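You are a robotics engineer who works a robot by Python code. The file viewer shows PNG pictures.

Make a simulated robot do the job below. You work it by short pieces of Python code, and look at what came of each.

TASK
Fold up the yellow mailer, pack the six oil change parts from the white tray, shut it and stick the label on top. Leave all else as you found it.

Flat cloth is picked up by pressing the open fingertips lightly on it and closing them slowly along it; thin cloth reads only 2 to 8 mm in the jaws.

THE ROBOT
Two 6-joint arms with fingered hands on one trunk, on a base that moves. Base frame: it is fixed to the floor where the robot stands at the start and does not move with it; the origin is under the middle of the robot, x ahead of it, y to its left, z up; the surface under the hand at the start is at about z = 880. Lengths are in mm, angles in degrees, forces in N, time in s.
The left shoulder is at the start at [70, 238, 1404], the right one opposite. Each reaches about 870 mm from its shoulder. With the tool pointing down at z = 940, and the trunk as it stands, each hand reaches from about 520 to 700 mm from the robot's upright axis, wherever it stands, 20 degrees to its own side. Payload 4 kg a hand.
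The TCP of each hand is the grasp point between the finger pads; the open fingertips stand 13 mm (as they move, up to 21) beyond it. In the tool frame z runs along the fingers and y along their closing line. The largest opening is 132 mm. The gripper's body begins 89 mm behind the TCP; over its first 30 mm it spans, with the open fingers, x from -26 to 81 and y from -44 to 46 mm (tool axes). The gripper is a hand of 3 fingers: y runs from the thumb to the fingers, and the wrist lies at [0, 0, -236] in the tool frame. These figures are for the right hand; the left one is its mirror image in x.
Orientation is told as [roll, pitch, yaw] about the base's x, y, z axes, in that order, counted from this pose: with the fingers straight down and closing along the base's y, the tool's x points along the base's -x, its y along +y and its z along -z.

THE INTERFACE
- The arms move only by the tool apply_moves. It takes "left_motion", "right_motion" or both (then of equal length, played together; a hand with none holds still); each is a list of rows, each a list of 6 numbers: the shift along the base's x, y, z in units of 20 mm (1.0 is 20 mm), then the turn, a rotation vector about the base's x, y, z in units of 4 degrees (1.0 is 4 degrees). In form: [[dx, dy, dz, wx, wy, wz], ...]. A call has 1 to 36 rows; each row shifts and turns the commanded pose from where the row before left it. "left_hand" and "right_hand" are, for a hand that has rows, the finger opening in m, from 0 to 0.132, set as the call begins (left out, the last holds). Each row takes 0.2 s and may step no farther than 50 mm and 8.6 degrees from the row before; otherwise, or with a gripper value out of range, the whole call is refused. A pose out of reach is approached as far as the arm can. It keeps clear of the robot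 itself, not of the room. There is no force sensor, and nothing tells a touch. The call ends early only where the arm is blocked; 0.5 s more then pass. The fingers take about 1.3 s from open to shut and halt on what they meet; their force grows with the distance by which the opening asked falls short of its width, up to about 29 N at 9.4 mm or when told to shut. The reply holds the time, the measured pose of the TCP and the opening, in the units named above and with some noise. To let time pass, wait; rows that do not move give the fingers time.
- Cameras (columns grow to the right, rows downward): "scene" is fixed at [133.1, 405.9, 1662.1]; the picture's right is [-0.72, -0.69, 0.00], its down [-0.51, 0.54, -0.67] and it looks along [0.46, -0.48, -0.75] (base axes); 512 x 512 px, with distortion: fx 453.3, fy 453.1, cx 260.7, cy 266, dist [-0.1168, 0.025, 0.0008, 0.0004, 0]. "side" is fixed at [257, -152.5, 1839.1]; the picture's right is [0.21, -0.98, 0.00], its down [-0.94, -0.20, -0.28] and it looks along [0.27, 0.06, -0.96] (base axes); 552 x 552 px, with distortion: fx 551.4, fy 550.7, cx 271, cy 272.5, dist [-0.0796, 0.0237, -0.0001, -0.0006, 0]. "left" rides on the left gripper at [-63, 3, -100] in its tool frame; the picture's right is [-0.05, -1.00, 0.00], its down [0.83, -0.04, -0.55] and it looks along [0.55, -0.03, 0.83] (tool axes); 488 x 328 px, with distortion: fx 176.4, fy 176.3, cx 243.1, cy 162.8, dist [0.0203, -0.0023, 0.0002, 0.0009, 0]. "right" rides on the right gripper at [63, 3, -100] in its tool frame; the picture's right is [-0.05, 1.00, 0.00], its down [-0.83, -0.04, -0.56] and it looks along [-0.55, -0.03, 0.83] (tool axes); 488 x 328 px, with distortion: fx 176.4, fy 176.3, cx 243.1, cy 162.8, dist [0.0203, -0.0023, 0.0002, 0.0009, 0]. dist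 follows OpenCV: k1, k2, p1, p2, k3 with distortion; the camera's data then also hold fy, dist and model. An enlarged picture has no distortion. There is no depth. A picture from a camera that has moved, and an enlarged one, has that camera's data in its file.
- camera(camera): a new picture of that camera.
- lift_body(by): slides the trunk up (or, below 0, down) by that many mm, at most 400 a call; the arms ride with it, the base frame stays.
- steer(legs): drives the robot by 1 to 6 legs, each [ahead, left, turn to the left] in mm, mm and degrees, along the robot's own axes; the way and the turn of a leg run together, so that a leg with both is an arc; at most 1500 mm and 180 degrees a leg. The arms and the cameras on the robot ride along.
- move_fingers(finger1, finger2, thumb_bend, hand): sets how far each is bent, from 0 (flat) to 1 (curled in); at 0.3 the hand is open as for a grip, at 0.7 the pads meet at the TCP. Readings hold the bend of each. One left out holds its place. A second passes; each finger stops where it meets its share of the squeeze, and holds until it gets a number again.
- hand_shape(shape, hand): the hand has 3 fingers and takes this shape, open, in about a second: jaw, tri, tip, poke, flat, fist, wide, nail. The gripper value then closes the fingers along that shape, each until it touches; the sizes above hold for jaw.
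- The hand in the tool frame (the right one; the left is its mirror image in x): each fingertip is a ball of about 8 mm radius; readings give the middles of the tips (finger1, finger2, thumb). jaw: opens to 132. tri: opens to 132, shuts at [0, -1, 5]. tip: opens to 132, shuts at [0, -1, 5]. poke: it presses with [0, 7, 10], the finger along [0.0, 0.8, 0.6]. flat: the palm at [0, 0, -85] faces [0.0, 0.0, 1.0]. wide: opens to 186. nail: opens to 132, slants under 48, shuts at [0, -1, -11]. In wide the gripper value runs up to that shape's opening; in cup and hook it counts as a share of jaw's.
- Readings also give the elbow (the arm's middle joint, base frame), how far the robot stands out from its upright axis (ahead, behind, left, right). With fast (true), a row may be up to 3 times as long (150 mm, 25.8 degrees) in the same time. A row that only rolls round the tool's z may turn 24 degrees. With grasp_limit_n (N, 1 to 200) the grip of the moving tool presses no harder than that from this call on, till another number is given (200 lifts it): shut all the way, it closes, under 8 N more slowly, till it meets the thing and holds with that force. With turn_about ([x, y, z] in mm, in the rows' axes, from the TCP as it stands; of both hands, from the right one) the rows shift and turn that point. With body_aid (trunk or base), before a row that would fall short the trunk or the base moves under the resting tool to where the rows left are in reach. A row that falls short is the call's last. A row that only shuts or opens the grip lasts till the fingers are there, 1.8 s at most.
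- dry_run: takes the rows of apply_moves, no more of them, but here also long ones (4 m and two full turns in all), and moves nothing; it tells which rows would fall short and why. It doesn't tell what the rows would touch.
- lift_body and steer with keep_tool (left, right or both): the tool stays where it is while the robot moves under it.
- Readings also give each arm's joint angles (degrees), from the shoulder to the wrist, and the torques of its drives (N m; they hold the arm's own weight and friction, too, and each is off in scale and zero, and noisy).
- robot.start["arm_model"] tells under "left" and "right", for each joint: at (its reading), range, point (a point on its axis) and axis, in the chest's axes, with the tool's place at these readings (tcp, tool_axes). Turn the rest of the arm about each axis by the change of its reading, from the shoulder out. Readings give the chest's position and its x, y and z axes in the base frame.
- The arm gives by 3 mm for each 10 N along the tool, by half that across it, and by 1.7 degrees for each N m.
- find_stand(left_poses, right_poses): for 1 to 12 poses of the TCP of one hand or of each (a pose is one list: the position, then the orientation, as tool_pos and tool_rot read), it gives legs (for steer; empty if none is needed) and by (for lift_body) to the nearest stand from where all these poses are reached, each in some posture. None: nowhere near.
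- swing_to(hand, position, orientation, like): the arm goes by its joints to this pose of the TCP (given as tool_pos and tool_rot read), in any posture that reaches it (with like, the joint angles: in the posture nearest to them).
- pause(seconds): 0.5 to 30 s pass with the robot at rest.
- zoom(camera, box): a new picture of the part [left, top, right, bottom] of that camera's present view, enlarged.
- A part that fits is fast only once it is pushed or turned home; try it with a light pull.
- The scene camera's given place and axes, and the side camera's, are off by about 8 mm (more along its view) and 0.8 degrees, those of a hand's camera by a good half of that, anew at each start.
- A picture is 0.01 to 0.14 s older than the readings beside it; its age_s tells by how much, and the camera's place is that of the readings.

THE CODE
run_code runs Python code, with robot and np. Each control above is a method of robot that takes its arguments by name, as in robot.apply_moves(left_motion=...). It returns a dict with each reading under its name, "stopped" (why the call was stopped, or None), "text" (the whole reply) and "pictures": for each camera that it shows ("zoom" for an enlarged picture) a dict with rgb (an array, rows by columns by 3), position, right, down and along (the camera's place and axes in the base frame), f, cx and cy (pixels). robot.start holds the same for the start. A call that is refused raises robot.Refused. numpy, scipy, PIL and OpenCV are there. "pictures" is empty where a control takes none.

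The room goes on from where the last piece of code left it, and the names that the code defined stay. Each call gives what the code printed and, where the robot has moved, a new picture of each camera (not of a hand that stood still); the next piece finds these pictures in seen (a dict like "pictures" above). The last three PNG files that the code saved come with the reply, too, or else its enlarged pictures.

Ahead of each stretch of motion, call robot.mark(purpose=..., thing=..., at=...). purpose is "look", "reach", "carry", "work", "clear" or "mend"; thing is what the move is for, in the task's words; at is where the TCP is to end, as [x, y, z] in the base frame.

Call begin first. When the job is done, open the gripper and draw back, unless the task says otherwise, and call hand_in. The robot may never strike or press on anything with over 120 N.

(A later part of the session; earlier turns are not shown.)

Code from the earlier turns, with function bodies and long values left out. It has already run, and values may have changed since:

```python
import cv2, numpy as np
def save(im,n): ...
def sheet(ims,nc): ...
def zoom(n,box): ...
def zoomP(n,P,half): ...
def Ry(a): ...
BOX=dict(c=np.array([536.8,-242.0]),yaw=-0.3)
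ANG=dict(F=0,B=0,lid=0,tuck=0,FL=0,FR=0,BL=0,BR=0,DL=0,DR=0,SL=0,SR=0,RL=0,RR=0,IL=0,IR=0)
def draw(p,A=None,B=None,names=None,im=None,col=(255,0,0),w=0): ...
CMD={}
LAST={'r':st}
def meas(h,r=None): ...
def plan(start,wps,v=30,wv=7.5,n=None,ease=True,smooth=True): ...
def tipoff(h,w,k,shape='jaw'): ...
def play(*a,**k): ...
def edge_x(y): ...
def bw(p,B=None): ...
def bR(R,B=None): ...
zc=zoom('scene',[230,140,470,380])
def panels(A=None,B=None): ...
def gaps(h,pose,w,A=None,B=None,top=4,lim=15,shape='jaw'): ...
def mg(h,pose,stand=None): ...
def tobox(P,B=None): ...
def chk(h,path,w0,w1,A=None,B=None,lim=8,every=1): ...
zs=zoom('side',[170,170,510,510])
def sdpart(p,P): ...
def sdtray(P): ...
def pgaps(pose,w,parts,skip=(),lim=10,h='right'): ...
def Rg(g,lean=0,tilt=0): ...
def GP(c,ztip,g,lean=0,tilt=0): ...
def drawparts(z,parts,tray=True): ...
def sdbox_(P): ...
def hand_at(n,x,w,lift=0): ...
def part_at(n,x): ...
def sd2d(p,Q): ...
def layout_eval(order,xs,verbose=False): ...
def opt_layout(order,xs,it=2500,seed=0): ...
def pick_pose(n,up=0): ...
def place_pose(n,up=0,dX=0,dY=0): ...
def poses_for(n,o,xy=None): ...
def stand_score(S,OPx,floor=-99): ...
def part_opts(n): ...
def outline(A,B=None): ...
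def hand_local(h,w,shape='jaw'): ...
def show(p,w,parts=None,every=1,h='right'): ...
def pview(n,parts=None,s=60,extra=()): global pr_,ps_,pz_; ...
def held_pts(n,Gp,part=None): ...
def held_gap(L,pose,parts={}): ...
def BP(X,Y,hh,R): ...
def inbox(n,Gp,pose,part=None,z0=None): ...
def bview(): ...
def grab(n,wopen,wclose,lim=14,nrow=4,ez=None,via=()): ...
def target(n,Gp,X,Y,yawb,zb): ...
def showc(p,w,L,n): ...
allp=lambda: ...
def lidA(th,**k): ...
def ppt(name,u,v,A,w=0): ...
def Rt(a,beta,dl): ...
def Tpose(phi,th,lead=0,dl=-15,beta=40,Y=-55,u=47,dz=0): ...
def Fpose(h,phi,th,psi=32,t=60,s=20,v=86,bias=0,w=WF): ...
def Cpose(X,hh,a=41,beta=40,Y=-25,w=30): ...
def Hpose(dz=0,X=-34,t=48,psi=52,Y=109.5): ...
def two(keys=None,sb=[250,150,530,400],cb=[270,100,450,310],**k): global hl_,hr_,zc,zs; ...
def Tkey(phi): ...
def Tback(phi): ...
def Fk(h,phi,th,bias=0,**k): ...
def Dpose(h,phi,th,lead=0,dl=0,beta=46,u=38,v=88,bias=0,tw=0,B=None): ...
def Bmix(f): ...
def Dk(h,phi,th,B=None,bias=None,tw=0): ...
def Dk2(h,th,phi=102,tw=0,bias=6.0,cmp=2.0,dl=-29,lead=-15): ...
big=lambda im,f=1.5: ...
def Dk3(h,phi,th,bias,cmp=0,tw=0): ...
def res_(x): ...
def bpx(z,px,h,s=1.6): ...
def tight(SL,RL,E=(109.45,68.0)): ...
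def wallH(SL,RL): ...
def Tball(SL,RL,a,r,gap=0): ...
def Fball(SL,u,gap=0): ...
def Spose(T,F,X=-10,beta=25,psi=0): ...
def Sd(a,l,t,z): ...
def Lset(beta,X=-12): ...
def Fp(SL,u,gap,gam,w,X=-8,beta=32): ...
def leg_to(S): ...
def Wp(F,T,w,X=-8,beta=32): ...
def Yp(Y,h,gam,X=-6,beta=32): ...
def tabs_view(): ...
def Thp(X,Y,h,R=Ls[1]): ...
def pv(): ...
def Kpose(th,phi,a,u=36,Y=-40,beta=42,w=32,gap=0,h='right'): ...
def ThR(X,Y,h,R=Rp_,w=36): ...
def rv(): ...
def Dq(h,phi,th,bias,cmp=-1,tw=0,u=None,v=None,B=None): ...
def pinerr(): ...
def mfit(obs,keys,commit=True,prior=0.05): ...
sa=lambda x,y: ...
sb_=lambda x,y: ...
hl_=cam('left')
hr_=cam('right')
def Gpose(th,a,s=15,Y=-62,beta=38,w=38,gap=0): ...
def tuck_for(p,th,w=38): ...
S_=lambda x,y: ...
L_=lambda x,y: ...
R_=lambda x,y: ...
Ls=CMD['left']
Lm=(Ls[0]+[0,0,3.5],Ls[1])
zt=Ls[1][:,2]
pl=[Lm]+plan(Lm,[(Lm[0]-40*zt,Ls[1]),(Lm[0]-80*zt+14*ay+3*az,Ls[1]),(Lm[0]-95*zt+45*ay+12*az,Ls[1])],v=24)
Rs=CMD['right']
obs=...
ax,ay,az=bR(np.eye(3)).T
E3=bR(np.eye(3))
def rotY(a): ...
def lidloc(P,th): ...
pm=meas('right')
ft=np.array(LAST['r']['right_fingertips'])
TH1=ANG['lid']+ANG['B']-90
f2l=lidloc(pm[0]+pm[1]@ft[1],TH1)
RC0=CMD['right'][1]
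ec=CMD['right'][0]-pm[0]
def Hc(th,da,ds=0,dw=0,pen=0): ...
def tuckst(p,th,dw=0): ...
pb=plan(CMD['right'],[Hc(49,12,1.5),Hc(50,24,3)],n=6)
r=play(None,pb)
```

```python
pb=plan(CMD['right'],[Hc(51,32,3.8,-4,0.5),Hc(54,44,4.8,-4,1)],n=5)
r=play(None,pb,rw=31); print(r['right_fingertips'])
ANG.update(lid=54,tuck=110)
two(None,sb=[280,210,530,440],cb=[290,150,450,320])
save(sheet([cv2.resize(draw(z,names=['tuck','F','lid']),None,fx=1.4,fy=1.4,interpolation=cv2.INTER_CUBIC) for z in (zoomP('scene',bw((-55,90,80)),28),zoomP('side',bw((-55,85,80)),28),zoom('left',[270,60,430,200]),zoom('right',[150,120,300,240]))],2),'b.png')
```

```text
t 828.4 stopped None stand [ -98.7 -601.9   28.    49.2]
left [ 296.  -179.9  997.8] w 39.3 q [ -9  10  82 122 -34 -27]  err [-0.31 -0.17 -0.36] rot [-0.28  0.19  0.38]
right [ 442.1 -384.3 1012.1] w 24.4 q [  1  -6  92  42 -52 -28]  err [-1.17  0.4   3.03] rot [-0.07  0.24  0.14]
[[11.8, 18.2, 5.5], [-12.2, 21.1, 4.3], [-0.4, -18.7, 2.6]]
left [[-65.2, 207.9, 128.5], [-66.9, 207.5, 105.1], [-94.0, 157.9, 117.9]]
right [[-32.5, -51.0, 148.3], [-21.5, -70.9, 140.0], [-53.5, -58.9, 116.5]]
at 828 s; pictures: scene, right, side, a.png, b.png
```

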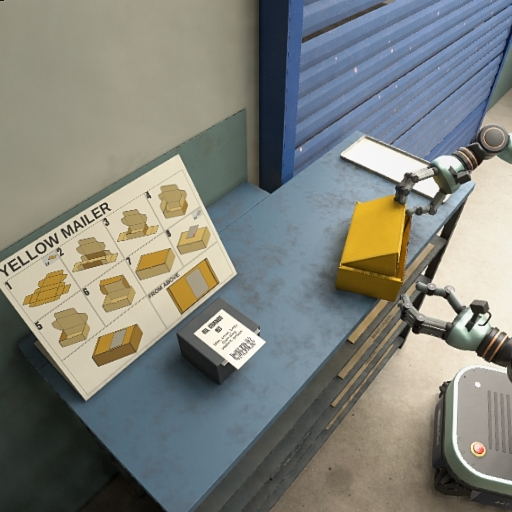

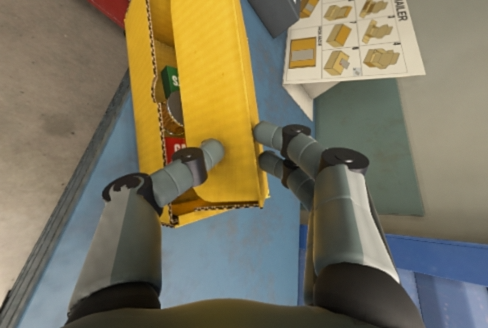

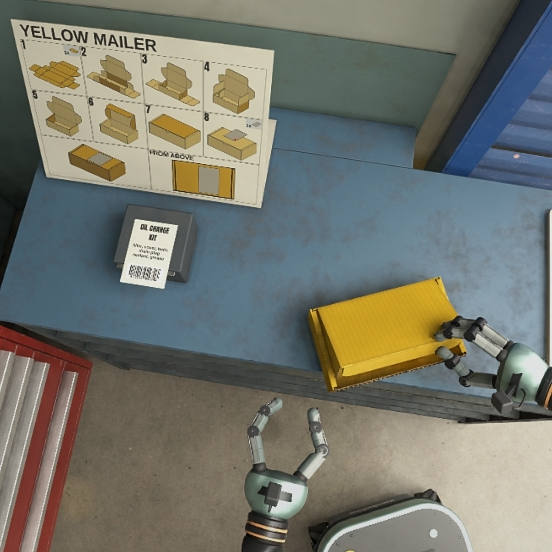

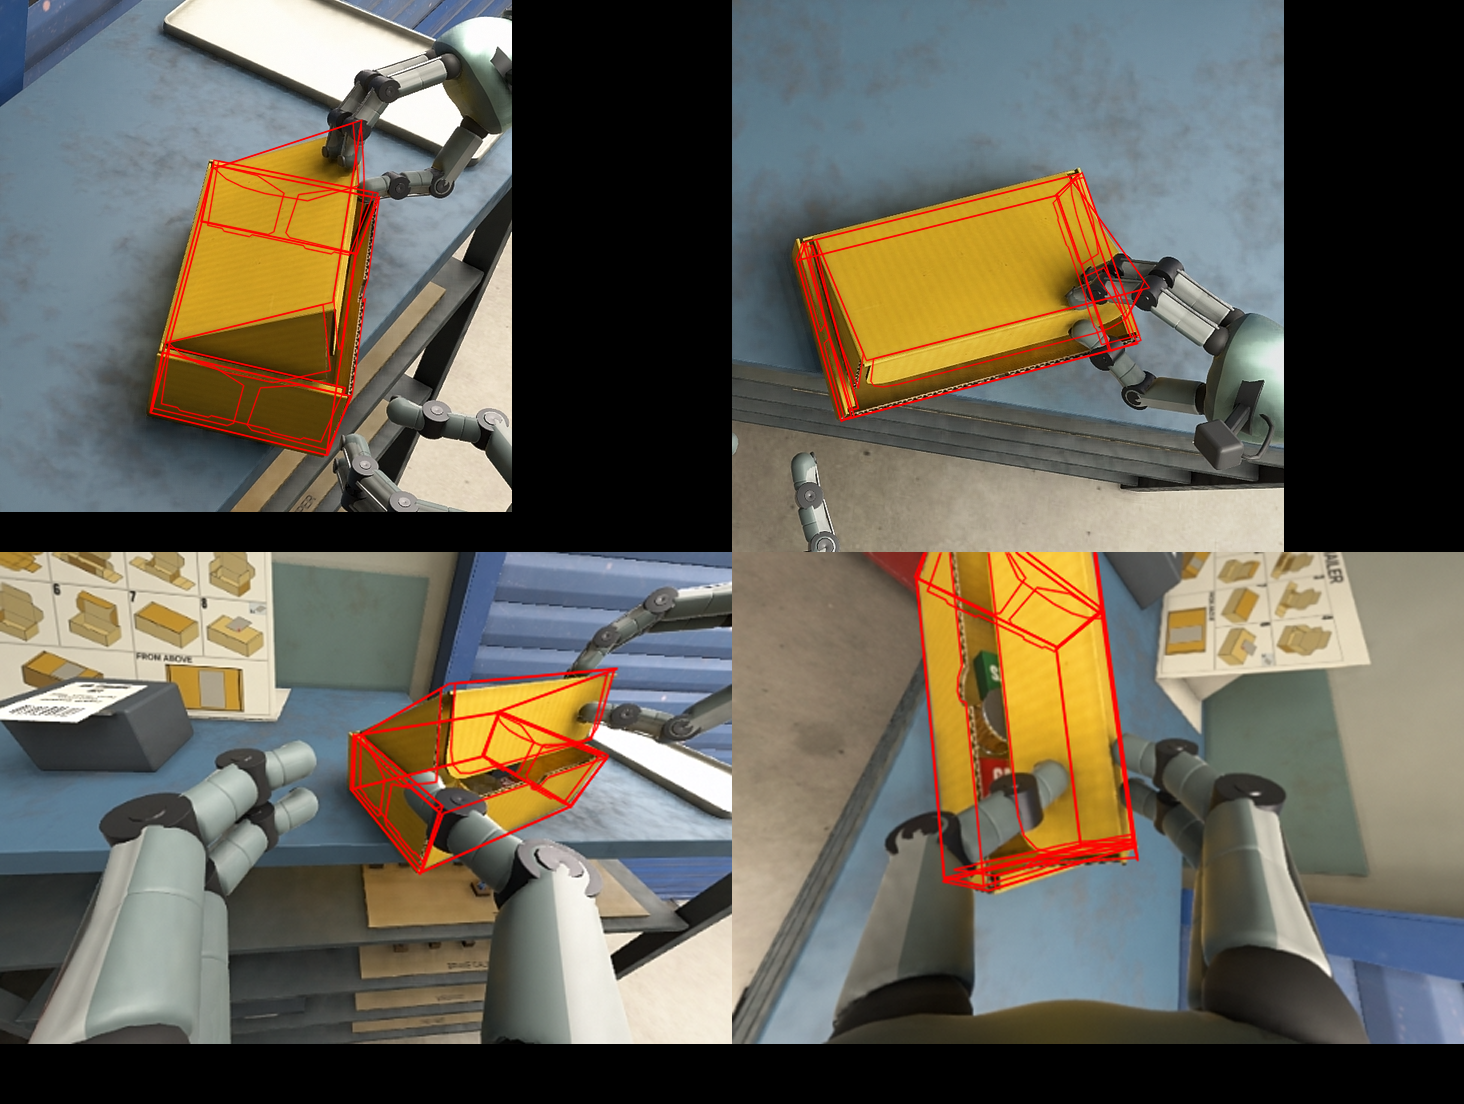

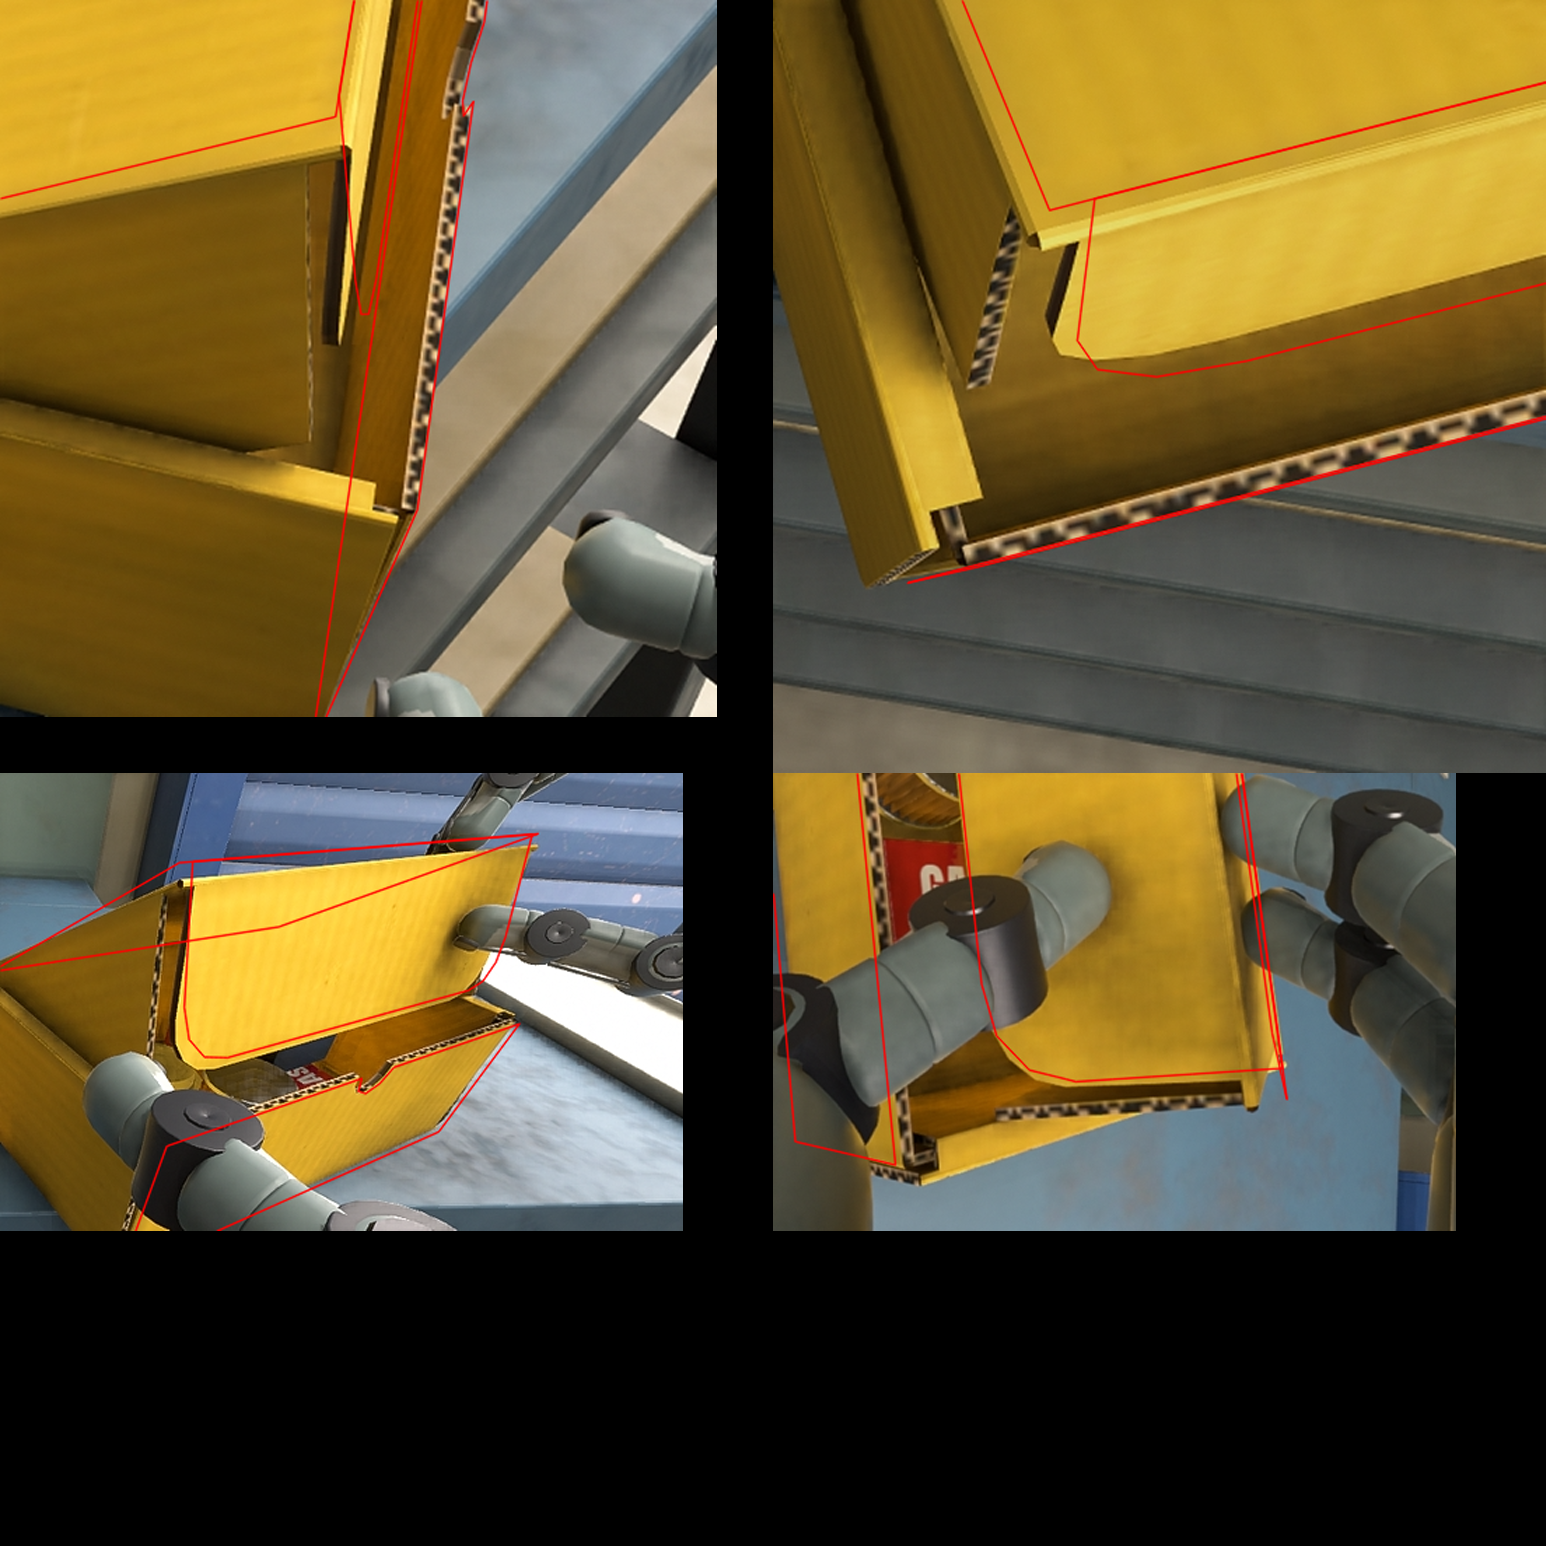

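```python
ANG.update(lid=57.2,tuck=116); BOX.update(c=BOX['c']+(1.0*ax)[:2])
HG=bw((66.5,0,70))
def about(p,dth,da):
    # turn the TCP about the lid hinge by dth, the hand itself by da
    return (HG+rotY(dth)@(p[0]-HG),rotY(da)@p[1])
Rs=CMD['right']; pm=meas('right')
for dth,da in ((0,0),(6,5),(12,9)):
    p=about(pm,dth,da); A=lidA(57+dth,tuck=116-(dth-da)); print(dth,np.round(tobox(ppt('tuck',63,0,A))),mg('right',p),gaps('right',p,22,A,top=4,lim=20))
pb=plan(Rs,[about(Rs,6,5),about(Rs,12.5,9)],n=5)
robot.mark(purpose='work',thing='lid (tuck flap into the box)',at=[float(v) for v in pb[-1][0]])
r=play(None,pb); print(r['right_fingertips'])
ANG.update(lid=69,tuck=113)
two(None,sb=[280,210,530,440],cb=[290,150,450,320])
save(sheet([cv2.resize(draw(z,names=['tuck','F','lid']),None,fx=1.4,fy=1.4,interpolation=cv2.INTER_CUBIC) for z in (zoomP('scene',bw((-55,90,80)),28),zoomP('side',bw((-55,85,80)),28),zoom('left',[270,60,430,200]),zoom('right',[150,120,300,240]))],2),'b.png')
```

```text
0 [-49.  -0.  78.] (8, [2, -6, 92, 43, -52, -28]) [(-1.5, 'lid', 'f2tip', 113, -70), (-0.5, 'tuck', 'thtip', 26, -57)]
6 [-50.   0.  66.] (9, [-1, -6, 90, 49, -46, -37]) [(-1.7, 'lid', 'f2tip', 112, -70), (-0.6, 'tuck', 'thtip', 26, -57), (17.2, 'F', 'th', 95, 66)]
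12 [-51.  -0.  53.] (9, [-2, -6, 87, 57, -41, -47]) [(-2.1, 'lid', 'f2tip', 112, -70), (-0.9, 'tuck', 'thtip', 26, -57), (6.2, 'F', 'thtip', 83, 63)]
t 830.0 stopped None stand [ -98.7 -601.9   28.    49.2]
left [ 295.8 -179.9  998.1] w 39.3 q [-10  10  82 122 -34 -27]  err [-0.51 -0.17 -0.06] rot [-0.27  0.19  0.38]
right [ 433.8 -389.1  986.9] w 25.0 q [ -2  -6  87  56 -41 -48]  err [-0.39  0.1   2.97] rot [-0.27 -0.1   0.15]
[[12.1, 20.0, 4.9], [-12.1, 23.3, 6.1], [0.0, -21.3, 3.4]]
left [[-66.4, 208.0, 128.8], [-68.1, 207.6, 105.4], [-95.2, 158.0, 118.2]]
right [[-45.4, -51.8, 126.4], [-31.3, -70.4, 119.5], [-62.5, -58.5, 87.4]]
at 830 s; pictures: scene, right, side, a.png, b.png
```

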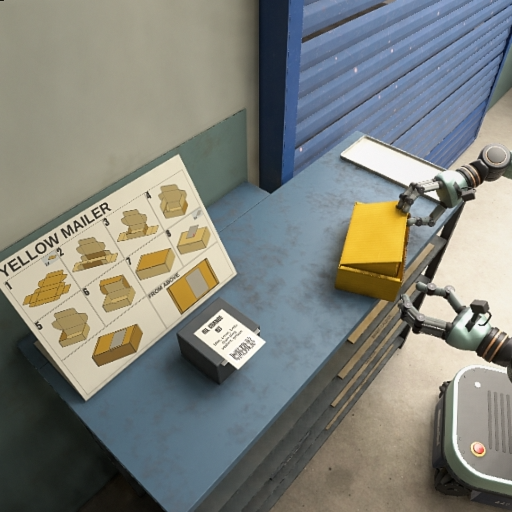

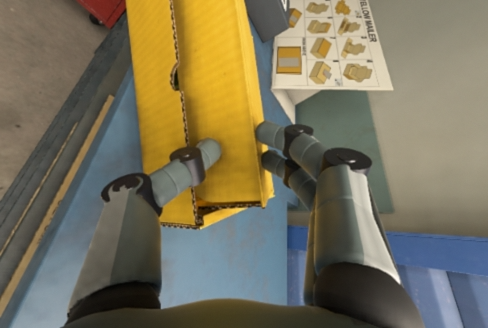

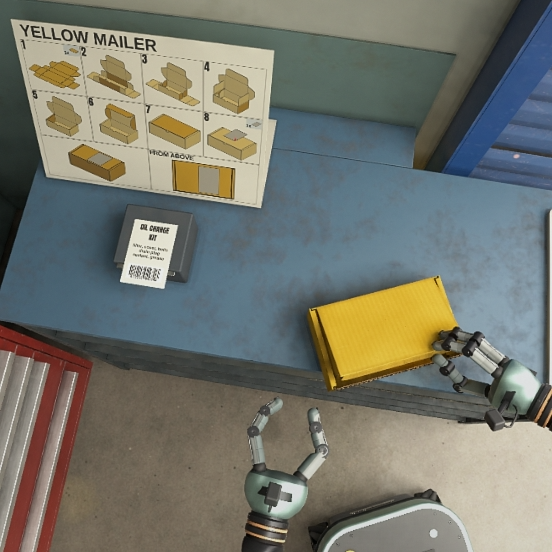

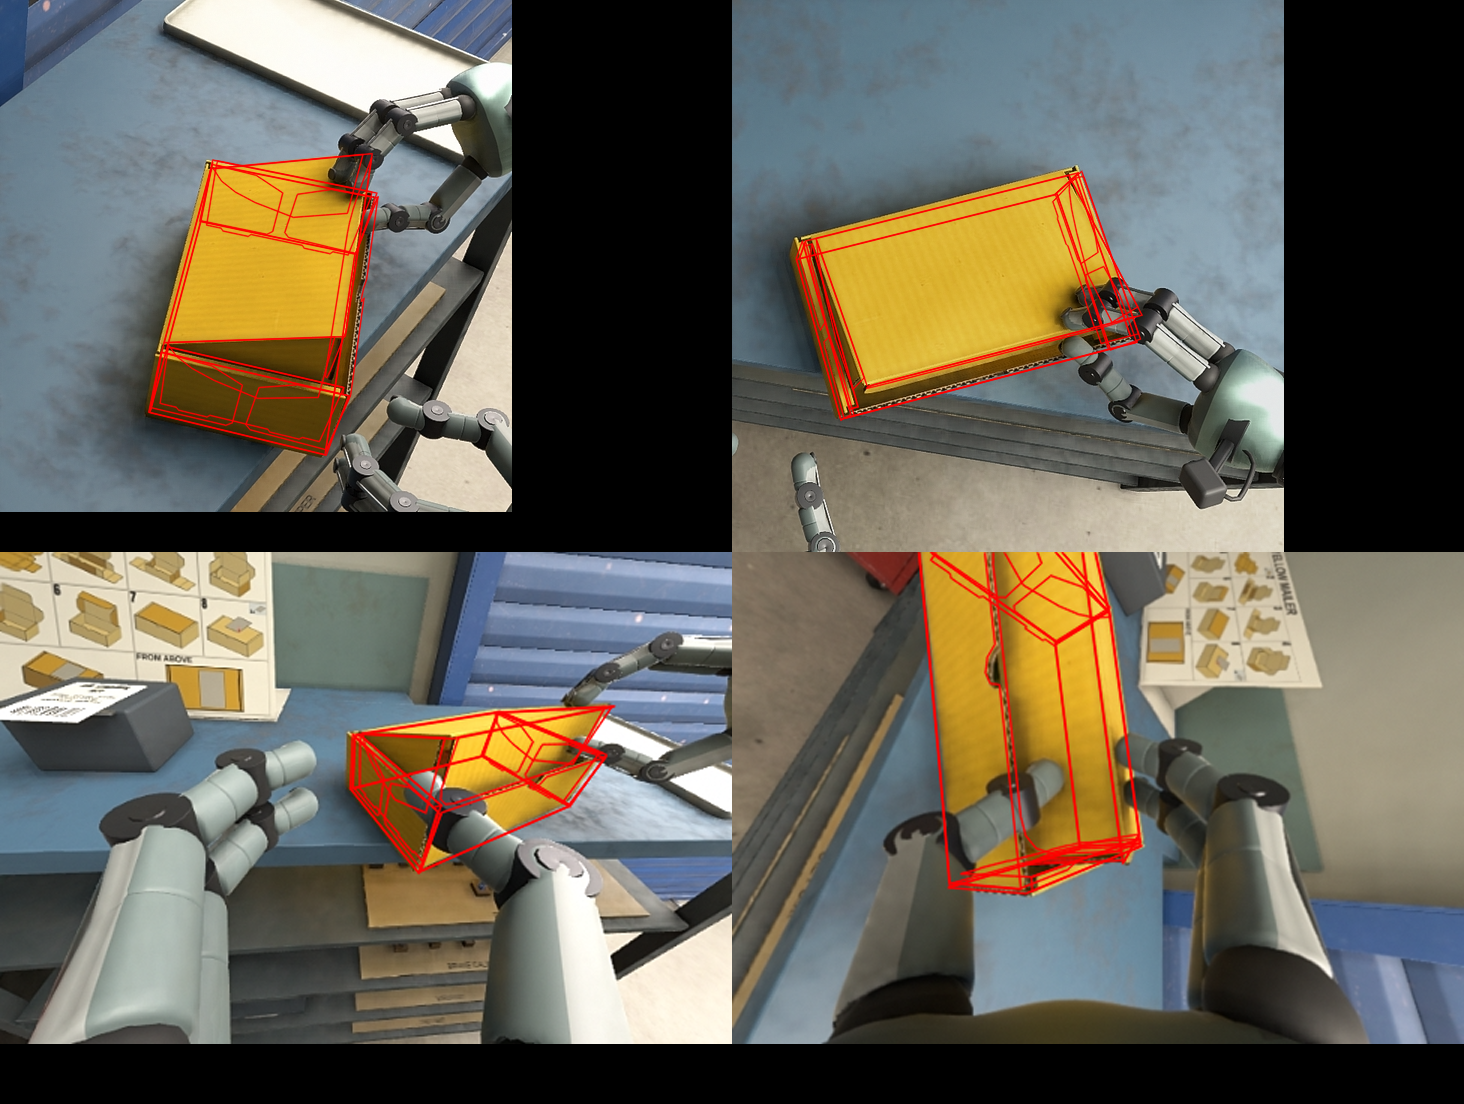

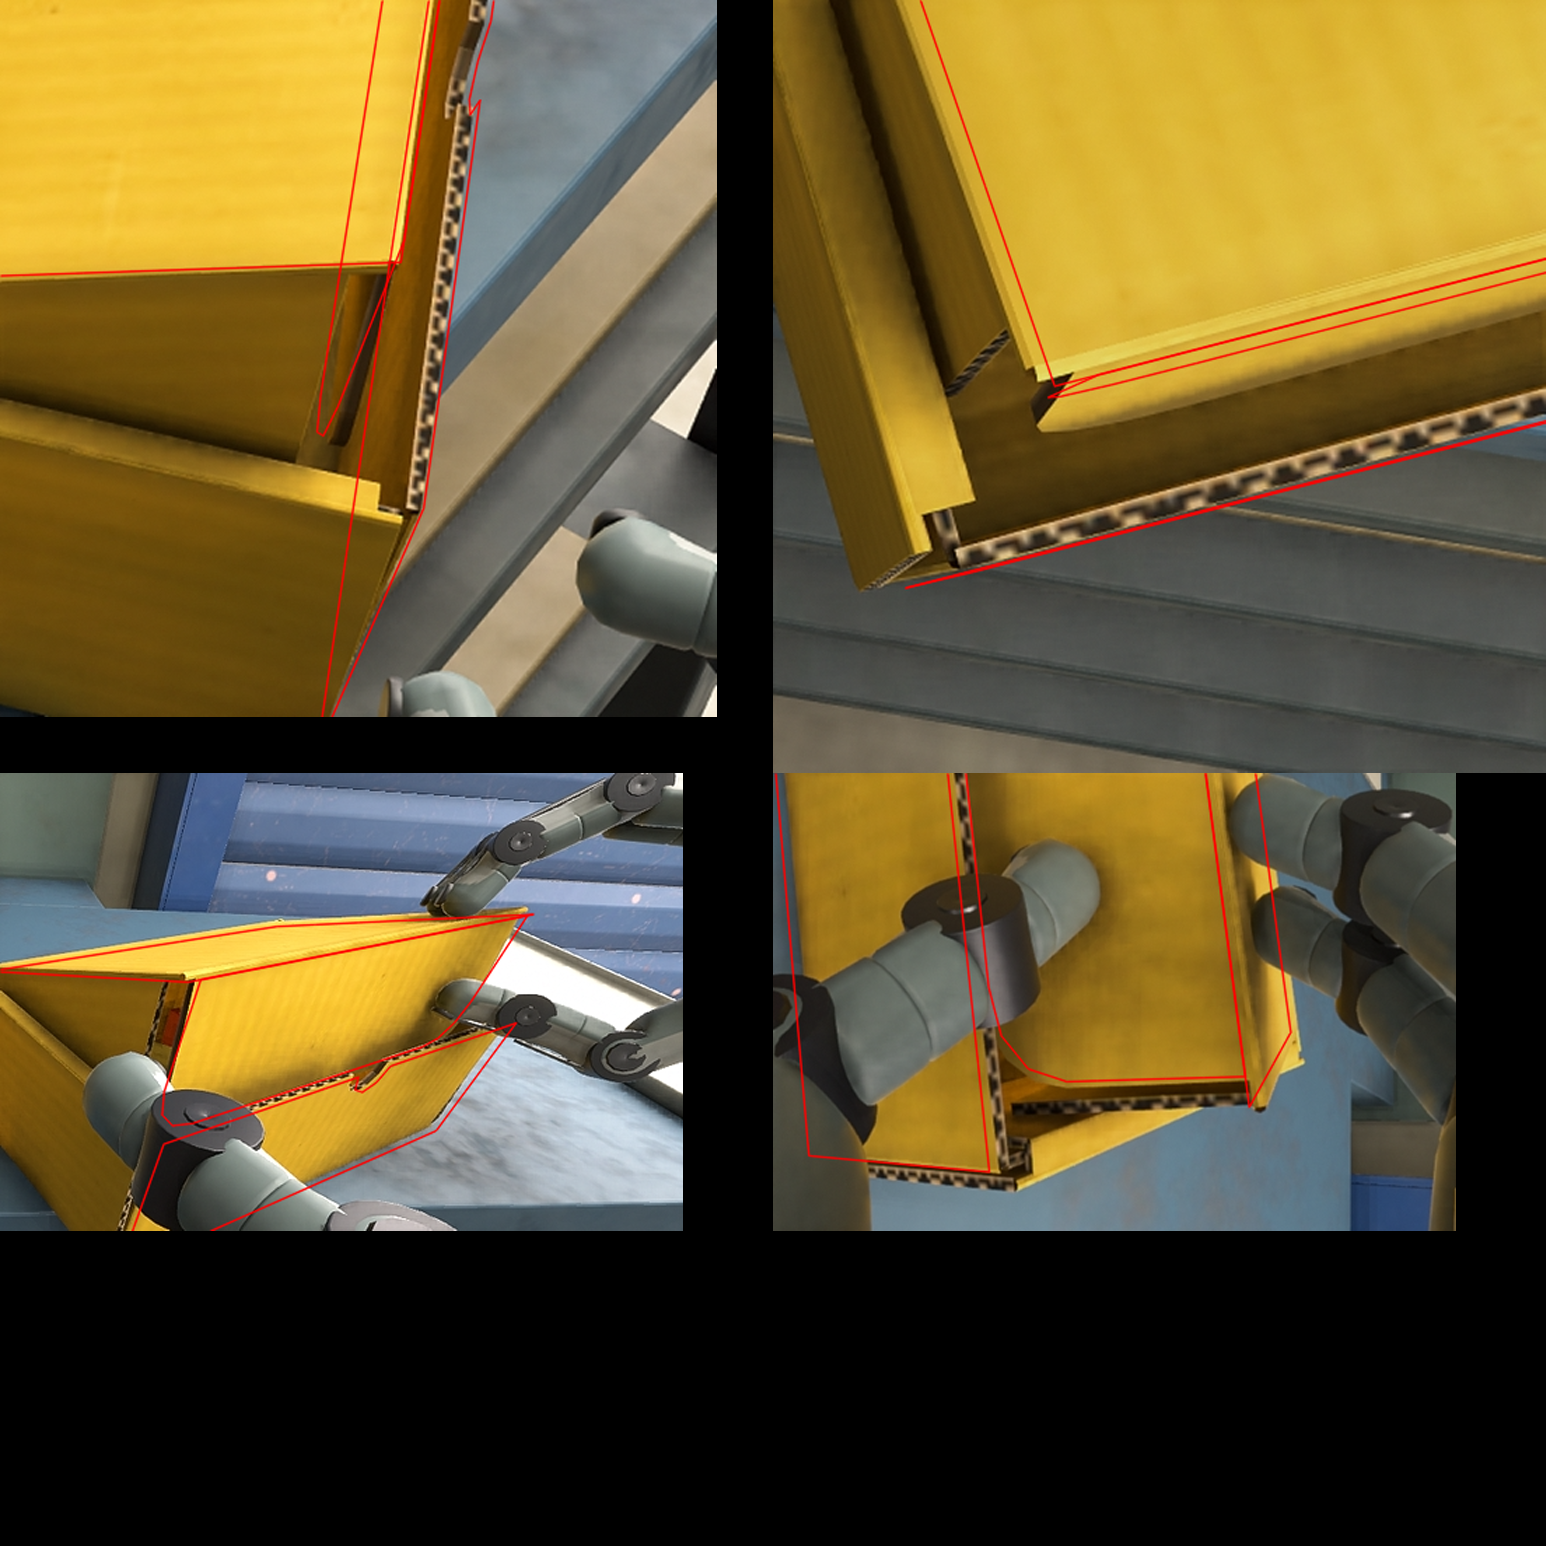

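```python
BOX.update(c=BOX['c']+(1.5*ax+1.0*ay)[:2]); HG=bw((66.5,0,70))
Rs=CMD['right']; pm=meas('right'); ec=np.array([0.4,-0.1,-3.0]); f2o=tipoff('right',36,'f2')
print(np.round(lidloc(pm[0]+pm[1]@np.array(LAST['r']['right_fingertips'][1]),68.7),1))
def Jp(th,da,s=20,Y=-70.5,off=-8.0):
    R=rotY(da)@Rs[1]; P=ppt('lid',129-s,Y,lidA(th),off); return (P-R@f2o+ec,R)
KJ=[(69.5,-7,19),(70.5,-14,20),(73,-21,21),(78,-26,22),(84,-29,22.5),(89,-30,23),(92,-30,23)]
pb=[Jp(*k) for k in KJ]
for k,p in zip(KJ,pb):
    A=lidA(k[0],tuck=float(np.interp(k[0],[69,90],[100,90]))); q=(p[0]-ec,p[1])
    print(k,mg('right',p)[0],np.round(tobox(p[0])),gaps('right',q,36,A,top=3,lim=20),gaps('right',q,26,A,top=3,lim=8))
```

```text
[110.9 -71.4  -9.9]
(69.5, -7, 19) 8 [-58. -62. 100.] [(-2.0, 'lid', 'f2tip', 109, -70), (0.9, 'tuck', 'thtip', 37, -55), (1.1, 'F', 'thtip', 79, 55)] [(-6.8, 'lid', 'f2tip', 111, -70), (-1.5, 'tuck', 'thtip', 33, -56), (4.7, 'F', 'thtip', 81, 59)]
(70.5, -14, 20) 8 [-59. -62. 101.] [(-2.0, 'lid', 'f2tip', 108, -70), (5.1, 'F', 'thtip', 82, 55), (5.3, 'tuck', 'thtip', 33, -55)] [(-6.5, 'lid', 'f2tip', 111, -70), (2.3, 'tuck', 'thtip', 29, -56), (7.4, 'F', 'thtip', 85, 56)]
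(73, -21, 21) 8 [-61. -62. 100.] [(-2.0, 'lid', 'f2tip', 108, -70), (8.0, 'F', 'thtip', 82, 55), (9.5, 'tuck', 'thtip', 27, -55)] [(-6.1, 'lid', 'f2tip', 110, -70), (5.8, 'tuck', 'f1tip', -12, -51)]
(78, -26, 22) 8 [-63. -62.  93.] [(-1.9, 'lid', 'f2tip', 106, -70), (7.6, 'F', 'thtip', 78, 55), (12.6, 'tuck', 'thtip', 20, -55)] [(-5.5, 'lid', 'f2tip', 110, -70), (6.0, 'F', 'thtip', 80, 56)]
(84, -29, 22.5) 9 [-66. -62.  83.] [(-1.9, 'lid', 'f2tip', 106, -70), (8.1, 'F', 'thtip', 69, 55), (13.9, 'tuck', 'f2tip', -6, -70)] [(-4.9, 'lid', 'f2tip', 110, -70), (4.1, 'F', 'thtip', 71, 56)]
(89, -30, 23) 9 [-66. -62.  75.] [(-2.0, 'lid', 'f2tip', 105, -70), (9.5, 'F', 'thtip', 61, 55), (14.4, 'tuck', 'f2tip', -7, -70)] [(-4.4, 'lid', 'f2tip', 110, -70), (4.9, 'F', 'thtip', 63, 56)]
(92, -30, 23) 9 [-67. -62.  69.] [(-2.0, 'lid', 'f2tip', 106, -70), (10.0, 'F', 'thtip', 55, 55), (14.4, 'tuck', 'f2tip', -8, -70)] [(-4.2, 'lid', 'f2tip', 110, -70), (5.5, 'F', 'thtip', 58, 56)]
at 830 s; pictures: none, as the robot has not moved
```

```python
KJ=[(68,-8,19),(69,-16,20),(72,-23,21),(77,-28,22),(83,-31,22.5),(88,-32,23),(91.5,-32,23),(93.5,-32,23)]
pb=[Jp(*k) for k in KJ]; tq0=np.array(LAST['r']['right_joint torques'])
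robot.mark(purpose='work',thing='lid (press it shut)',at=[float(v) for v in pb[-1][0]])
r=play(None,pb,rw=36); print(r['right_fingertips'])
ANG.update(lid=91,tuck=90)
two(None,sb=[280,210,530,440],cb=[290,150,450,320])
def cv_(): save(sheet([cv2.resize(z['rgb'],None,fx=1.4,fy=1.4,interpolation=cv2.INTER_CUBIC) for z in (zoomP('scene',bw((-55,100,70)),20),zoomP('side',bw((-55,95,70)),20),zoom('left',[230,100,420,220]),zoom('right',[150,120,300,240]))],2),'b.png')
cv_()
```

```text
t 832.0 stopped None stand [ -98.7 -601.9   28.    50.3]
left [ 295.3 -179.8  998. ] w 39.3 q [-10  10  82 122 -34 -27]  err [-1.01 -0.07 -0.16] rot [-0.25  0.09  0.38]
right [ 422.5 -393.5  956.2] w 36.5 q [  7  -6  84  34 -65 -11]  err [ 0.14 -0.75  8.85] rot [ 0.21 -0.97 -0.2 ]
[[12.4, 26.5, 5.1], [-12.0, 27.8, 4.7], [0.6, -27.1, 4.0]]
left [[-68.3, 207.3, 128.8], [-70.0, 206.9, 105.3], [-97.1, 157.3, 118.1]]
right [[-44.2, -52.1, 91.6], [-38.1, -71.8, 78.5], [-89.7, -56.9, 61.4]]
at 832 s; pictures: scene, right, side, a.png, b.png
```

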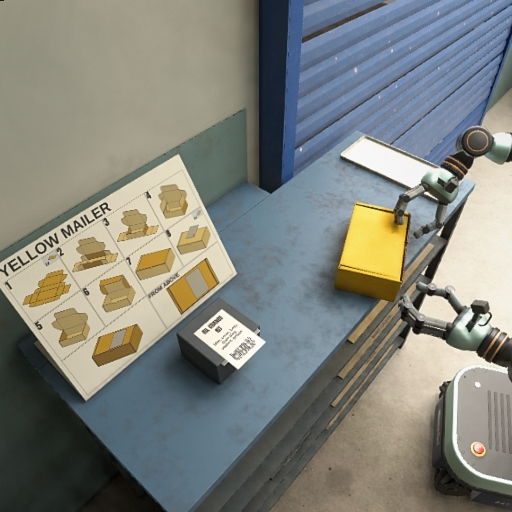

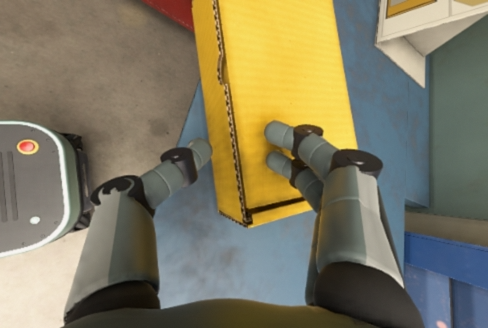

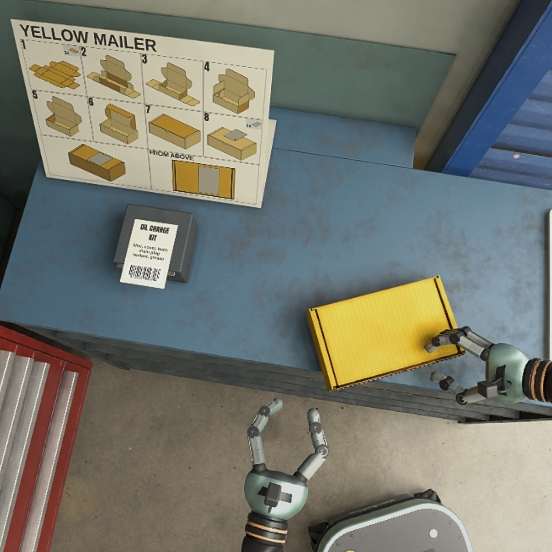

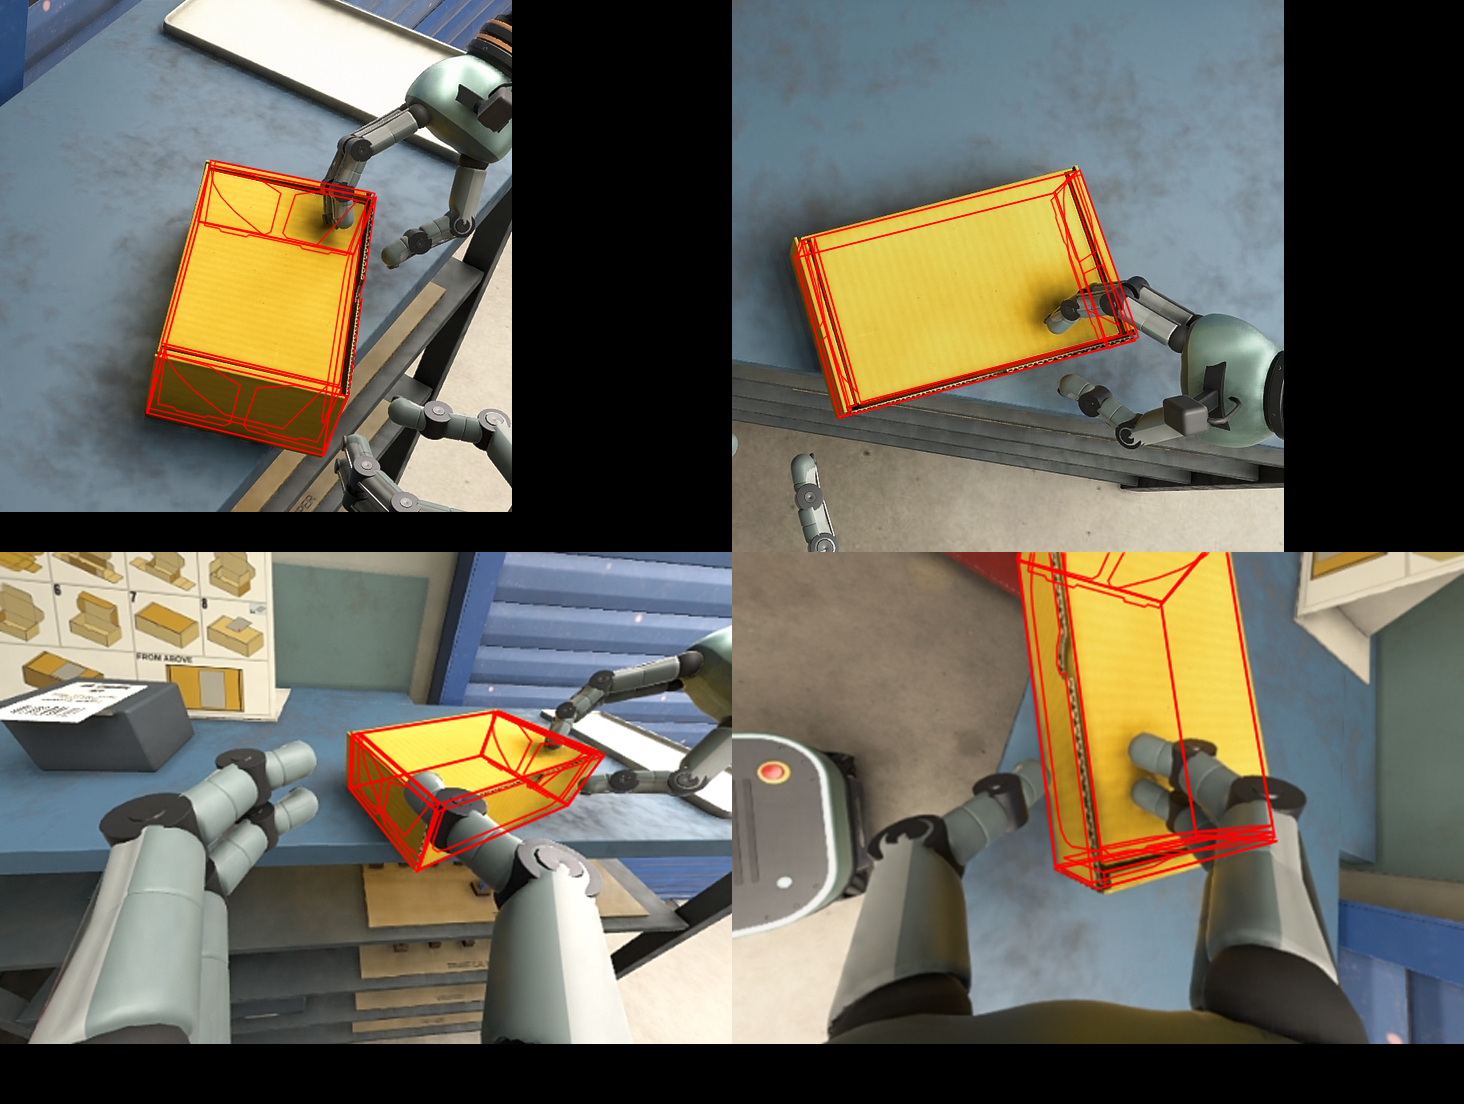

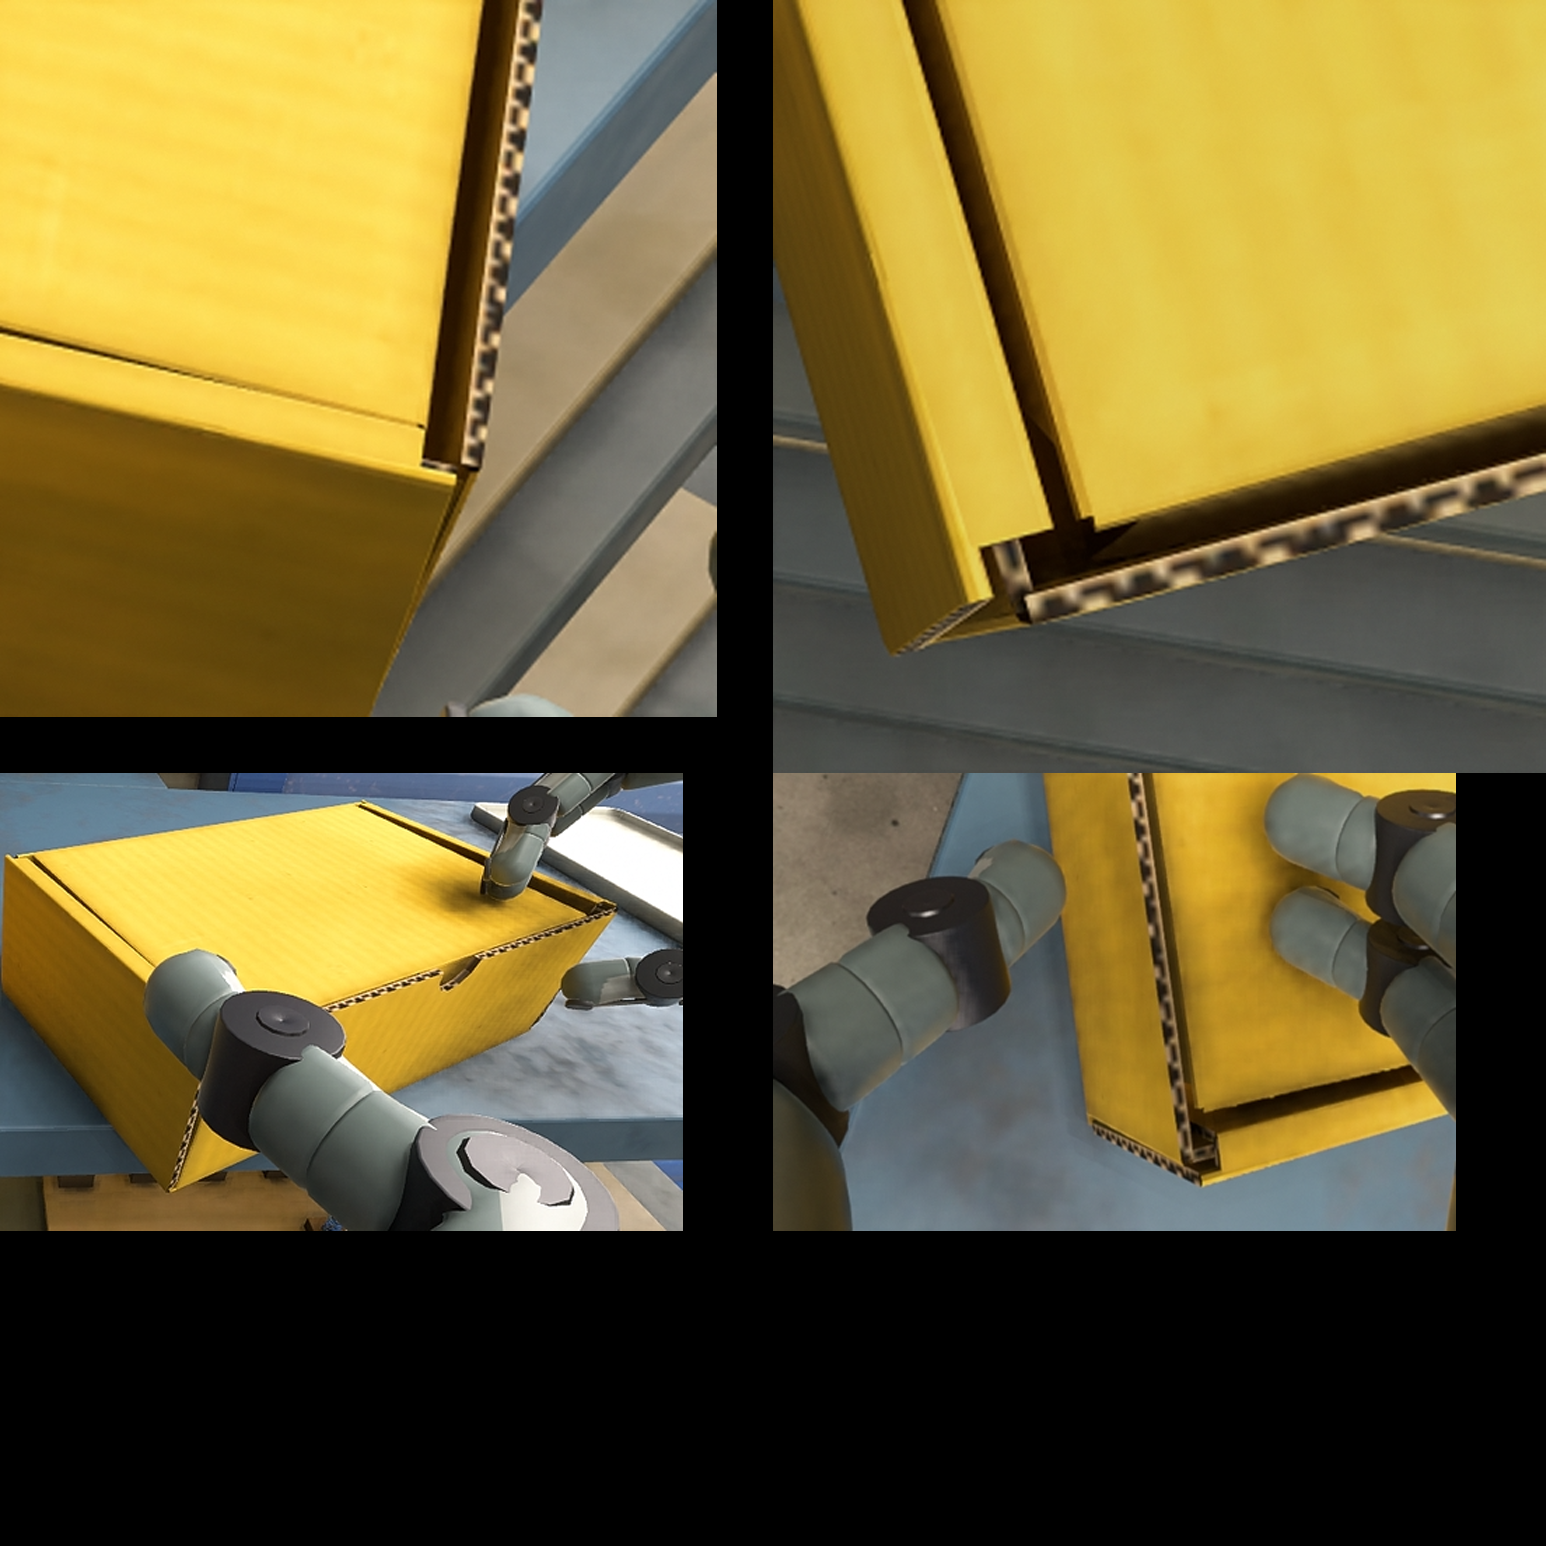

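```python
za=zoom('side',[165,150,245,210]); zb=zoom('side',[205,105,270,160]); zc_=zoom('side',[105,195,205,300]); zd=zoom('left',[0,70,135,160]); ze=zoom('scene',[170,290,275,390]); zf=zoom('side',[60,135,140,195])
save(sheet([cv2.resize(z['rgb'],None,fx=1.3,fy=1.3,interpolation=cv2.INTER_CUBIC) for z in (za,zb,zf,zc_,zd,ze)],3),'a.png')
```

```text
at 832 s; pictures: none, as the robot has not moved
```

View a.png

```text
The path a.png is not an absolute path, it should start with `/`. Maybe you meant /a.png?
```

```python
import os
print(os.getcwd(),[z['rgb'].shape for z in (za,zb,zf,zc_,zd,ze)])
save(sheet([cv2.resize(z['rgb'],None,fx=1.3,fy=1.3,interpolation=cv2.INTER_CUBIC) for z in (za,zb,zf)],3),'d.png')
save(sheet([cv2.resize(z['rgb'],None,fx=1.3,fy=1.3,interpolation=cv2.INTER_CUBIC) for z in (zc_,zd,ze)],3),'e.png')
```

```text
/workdir/runs/start0 [(552, 552, 3), (552, 552, 3), (552, 552, 3), (552, 552, 3), (327, 488, 3), (512, 512, 3)]
at 832 s; pictures: none, as the robot has not moved
```

```python
save(sheet([z['rgb'] for z in (za,zb,zf)],3),'d.png')
save(sheet([z['rgb'] for z in (zc_,zd,ze)],3),'e.png')
```

```text
at 832 s; pictures: d.png, e.png
```

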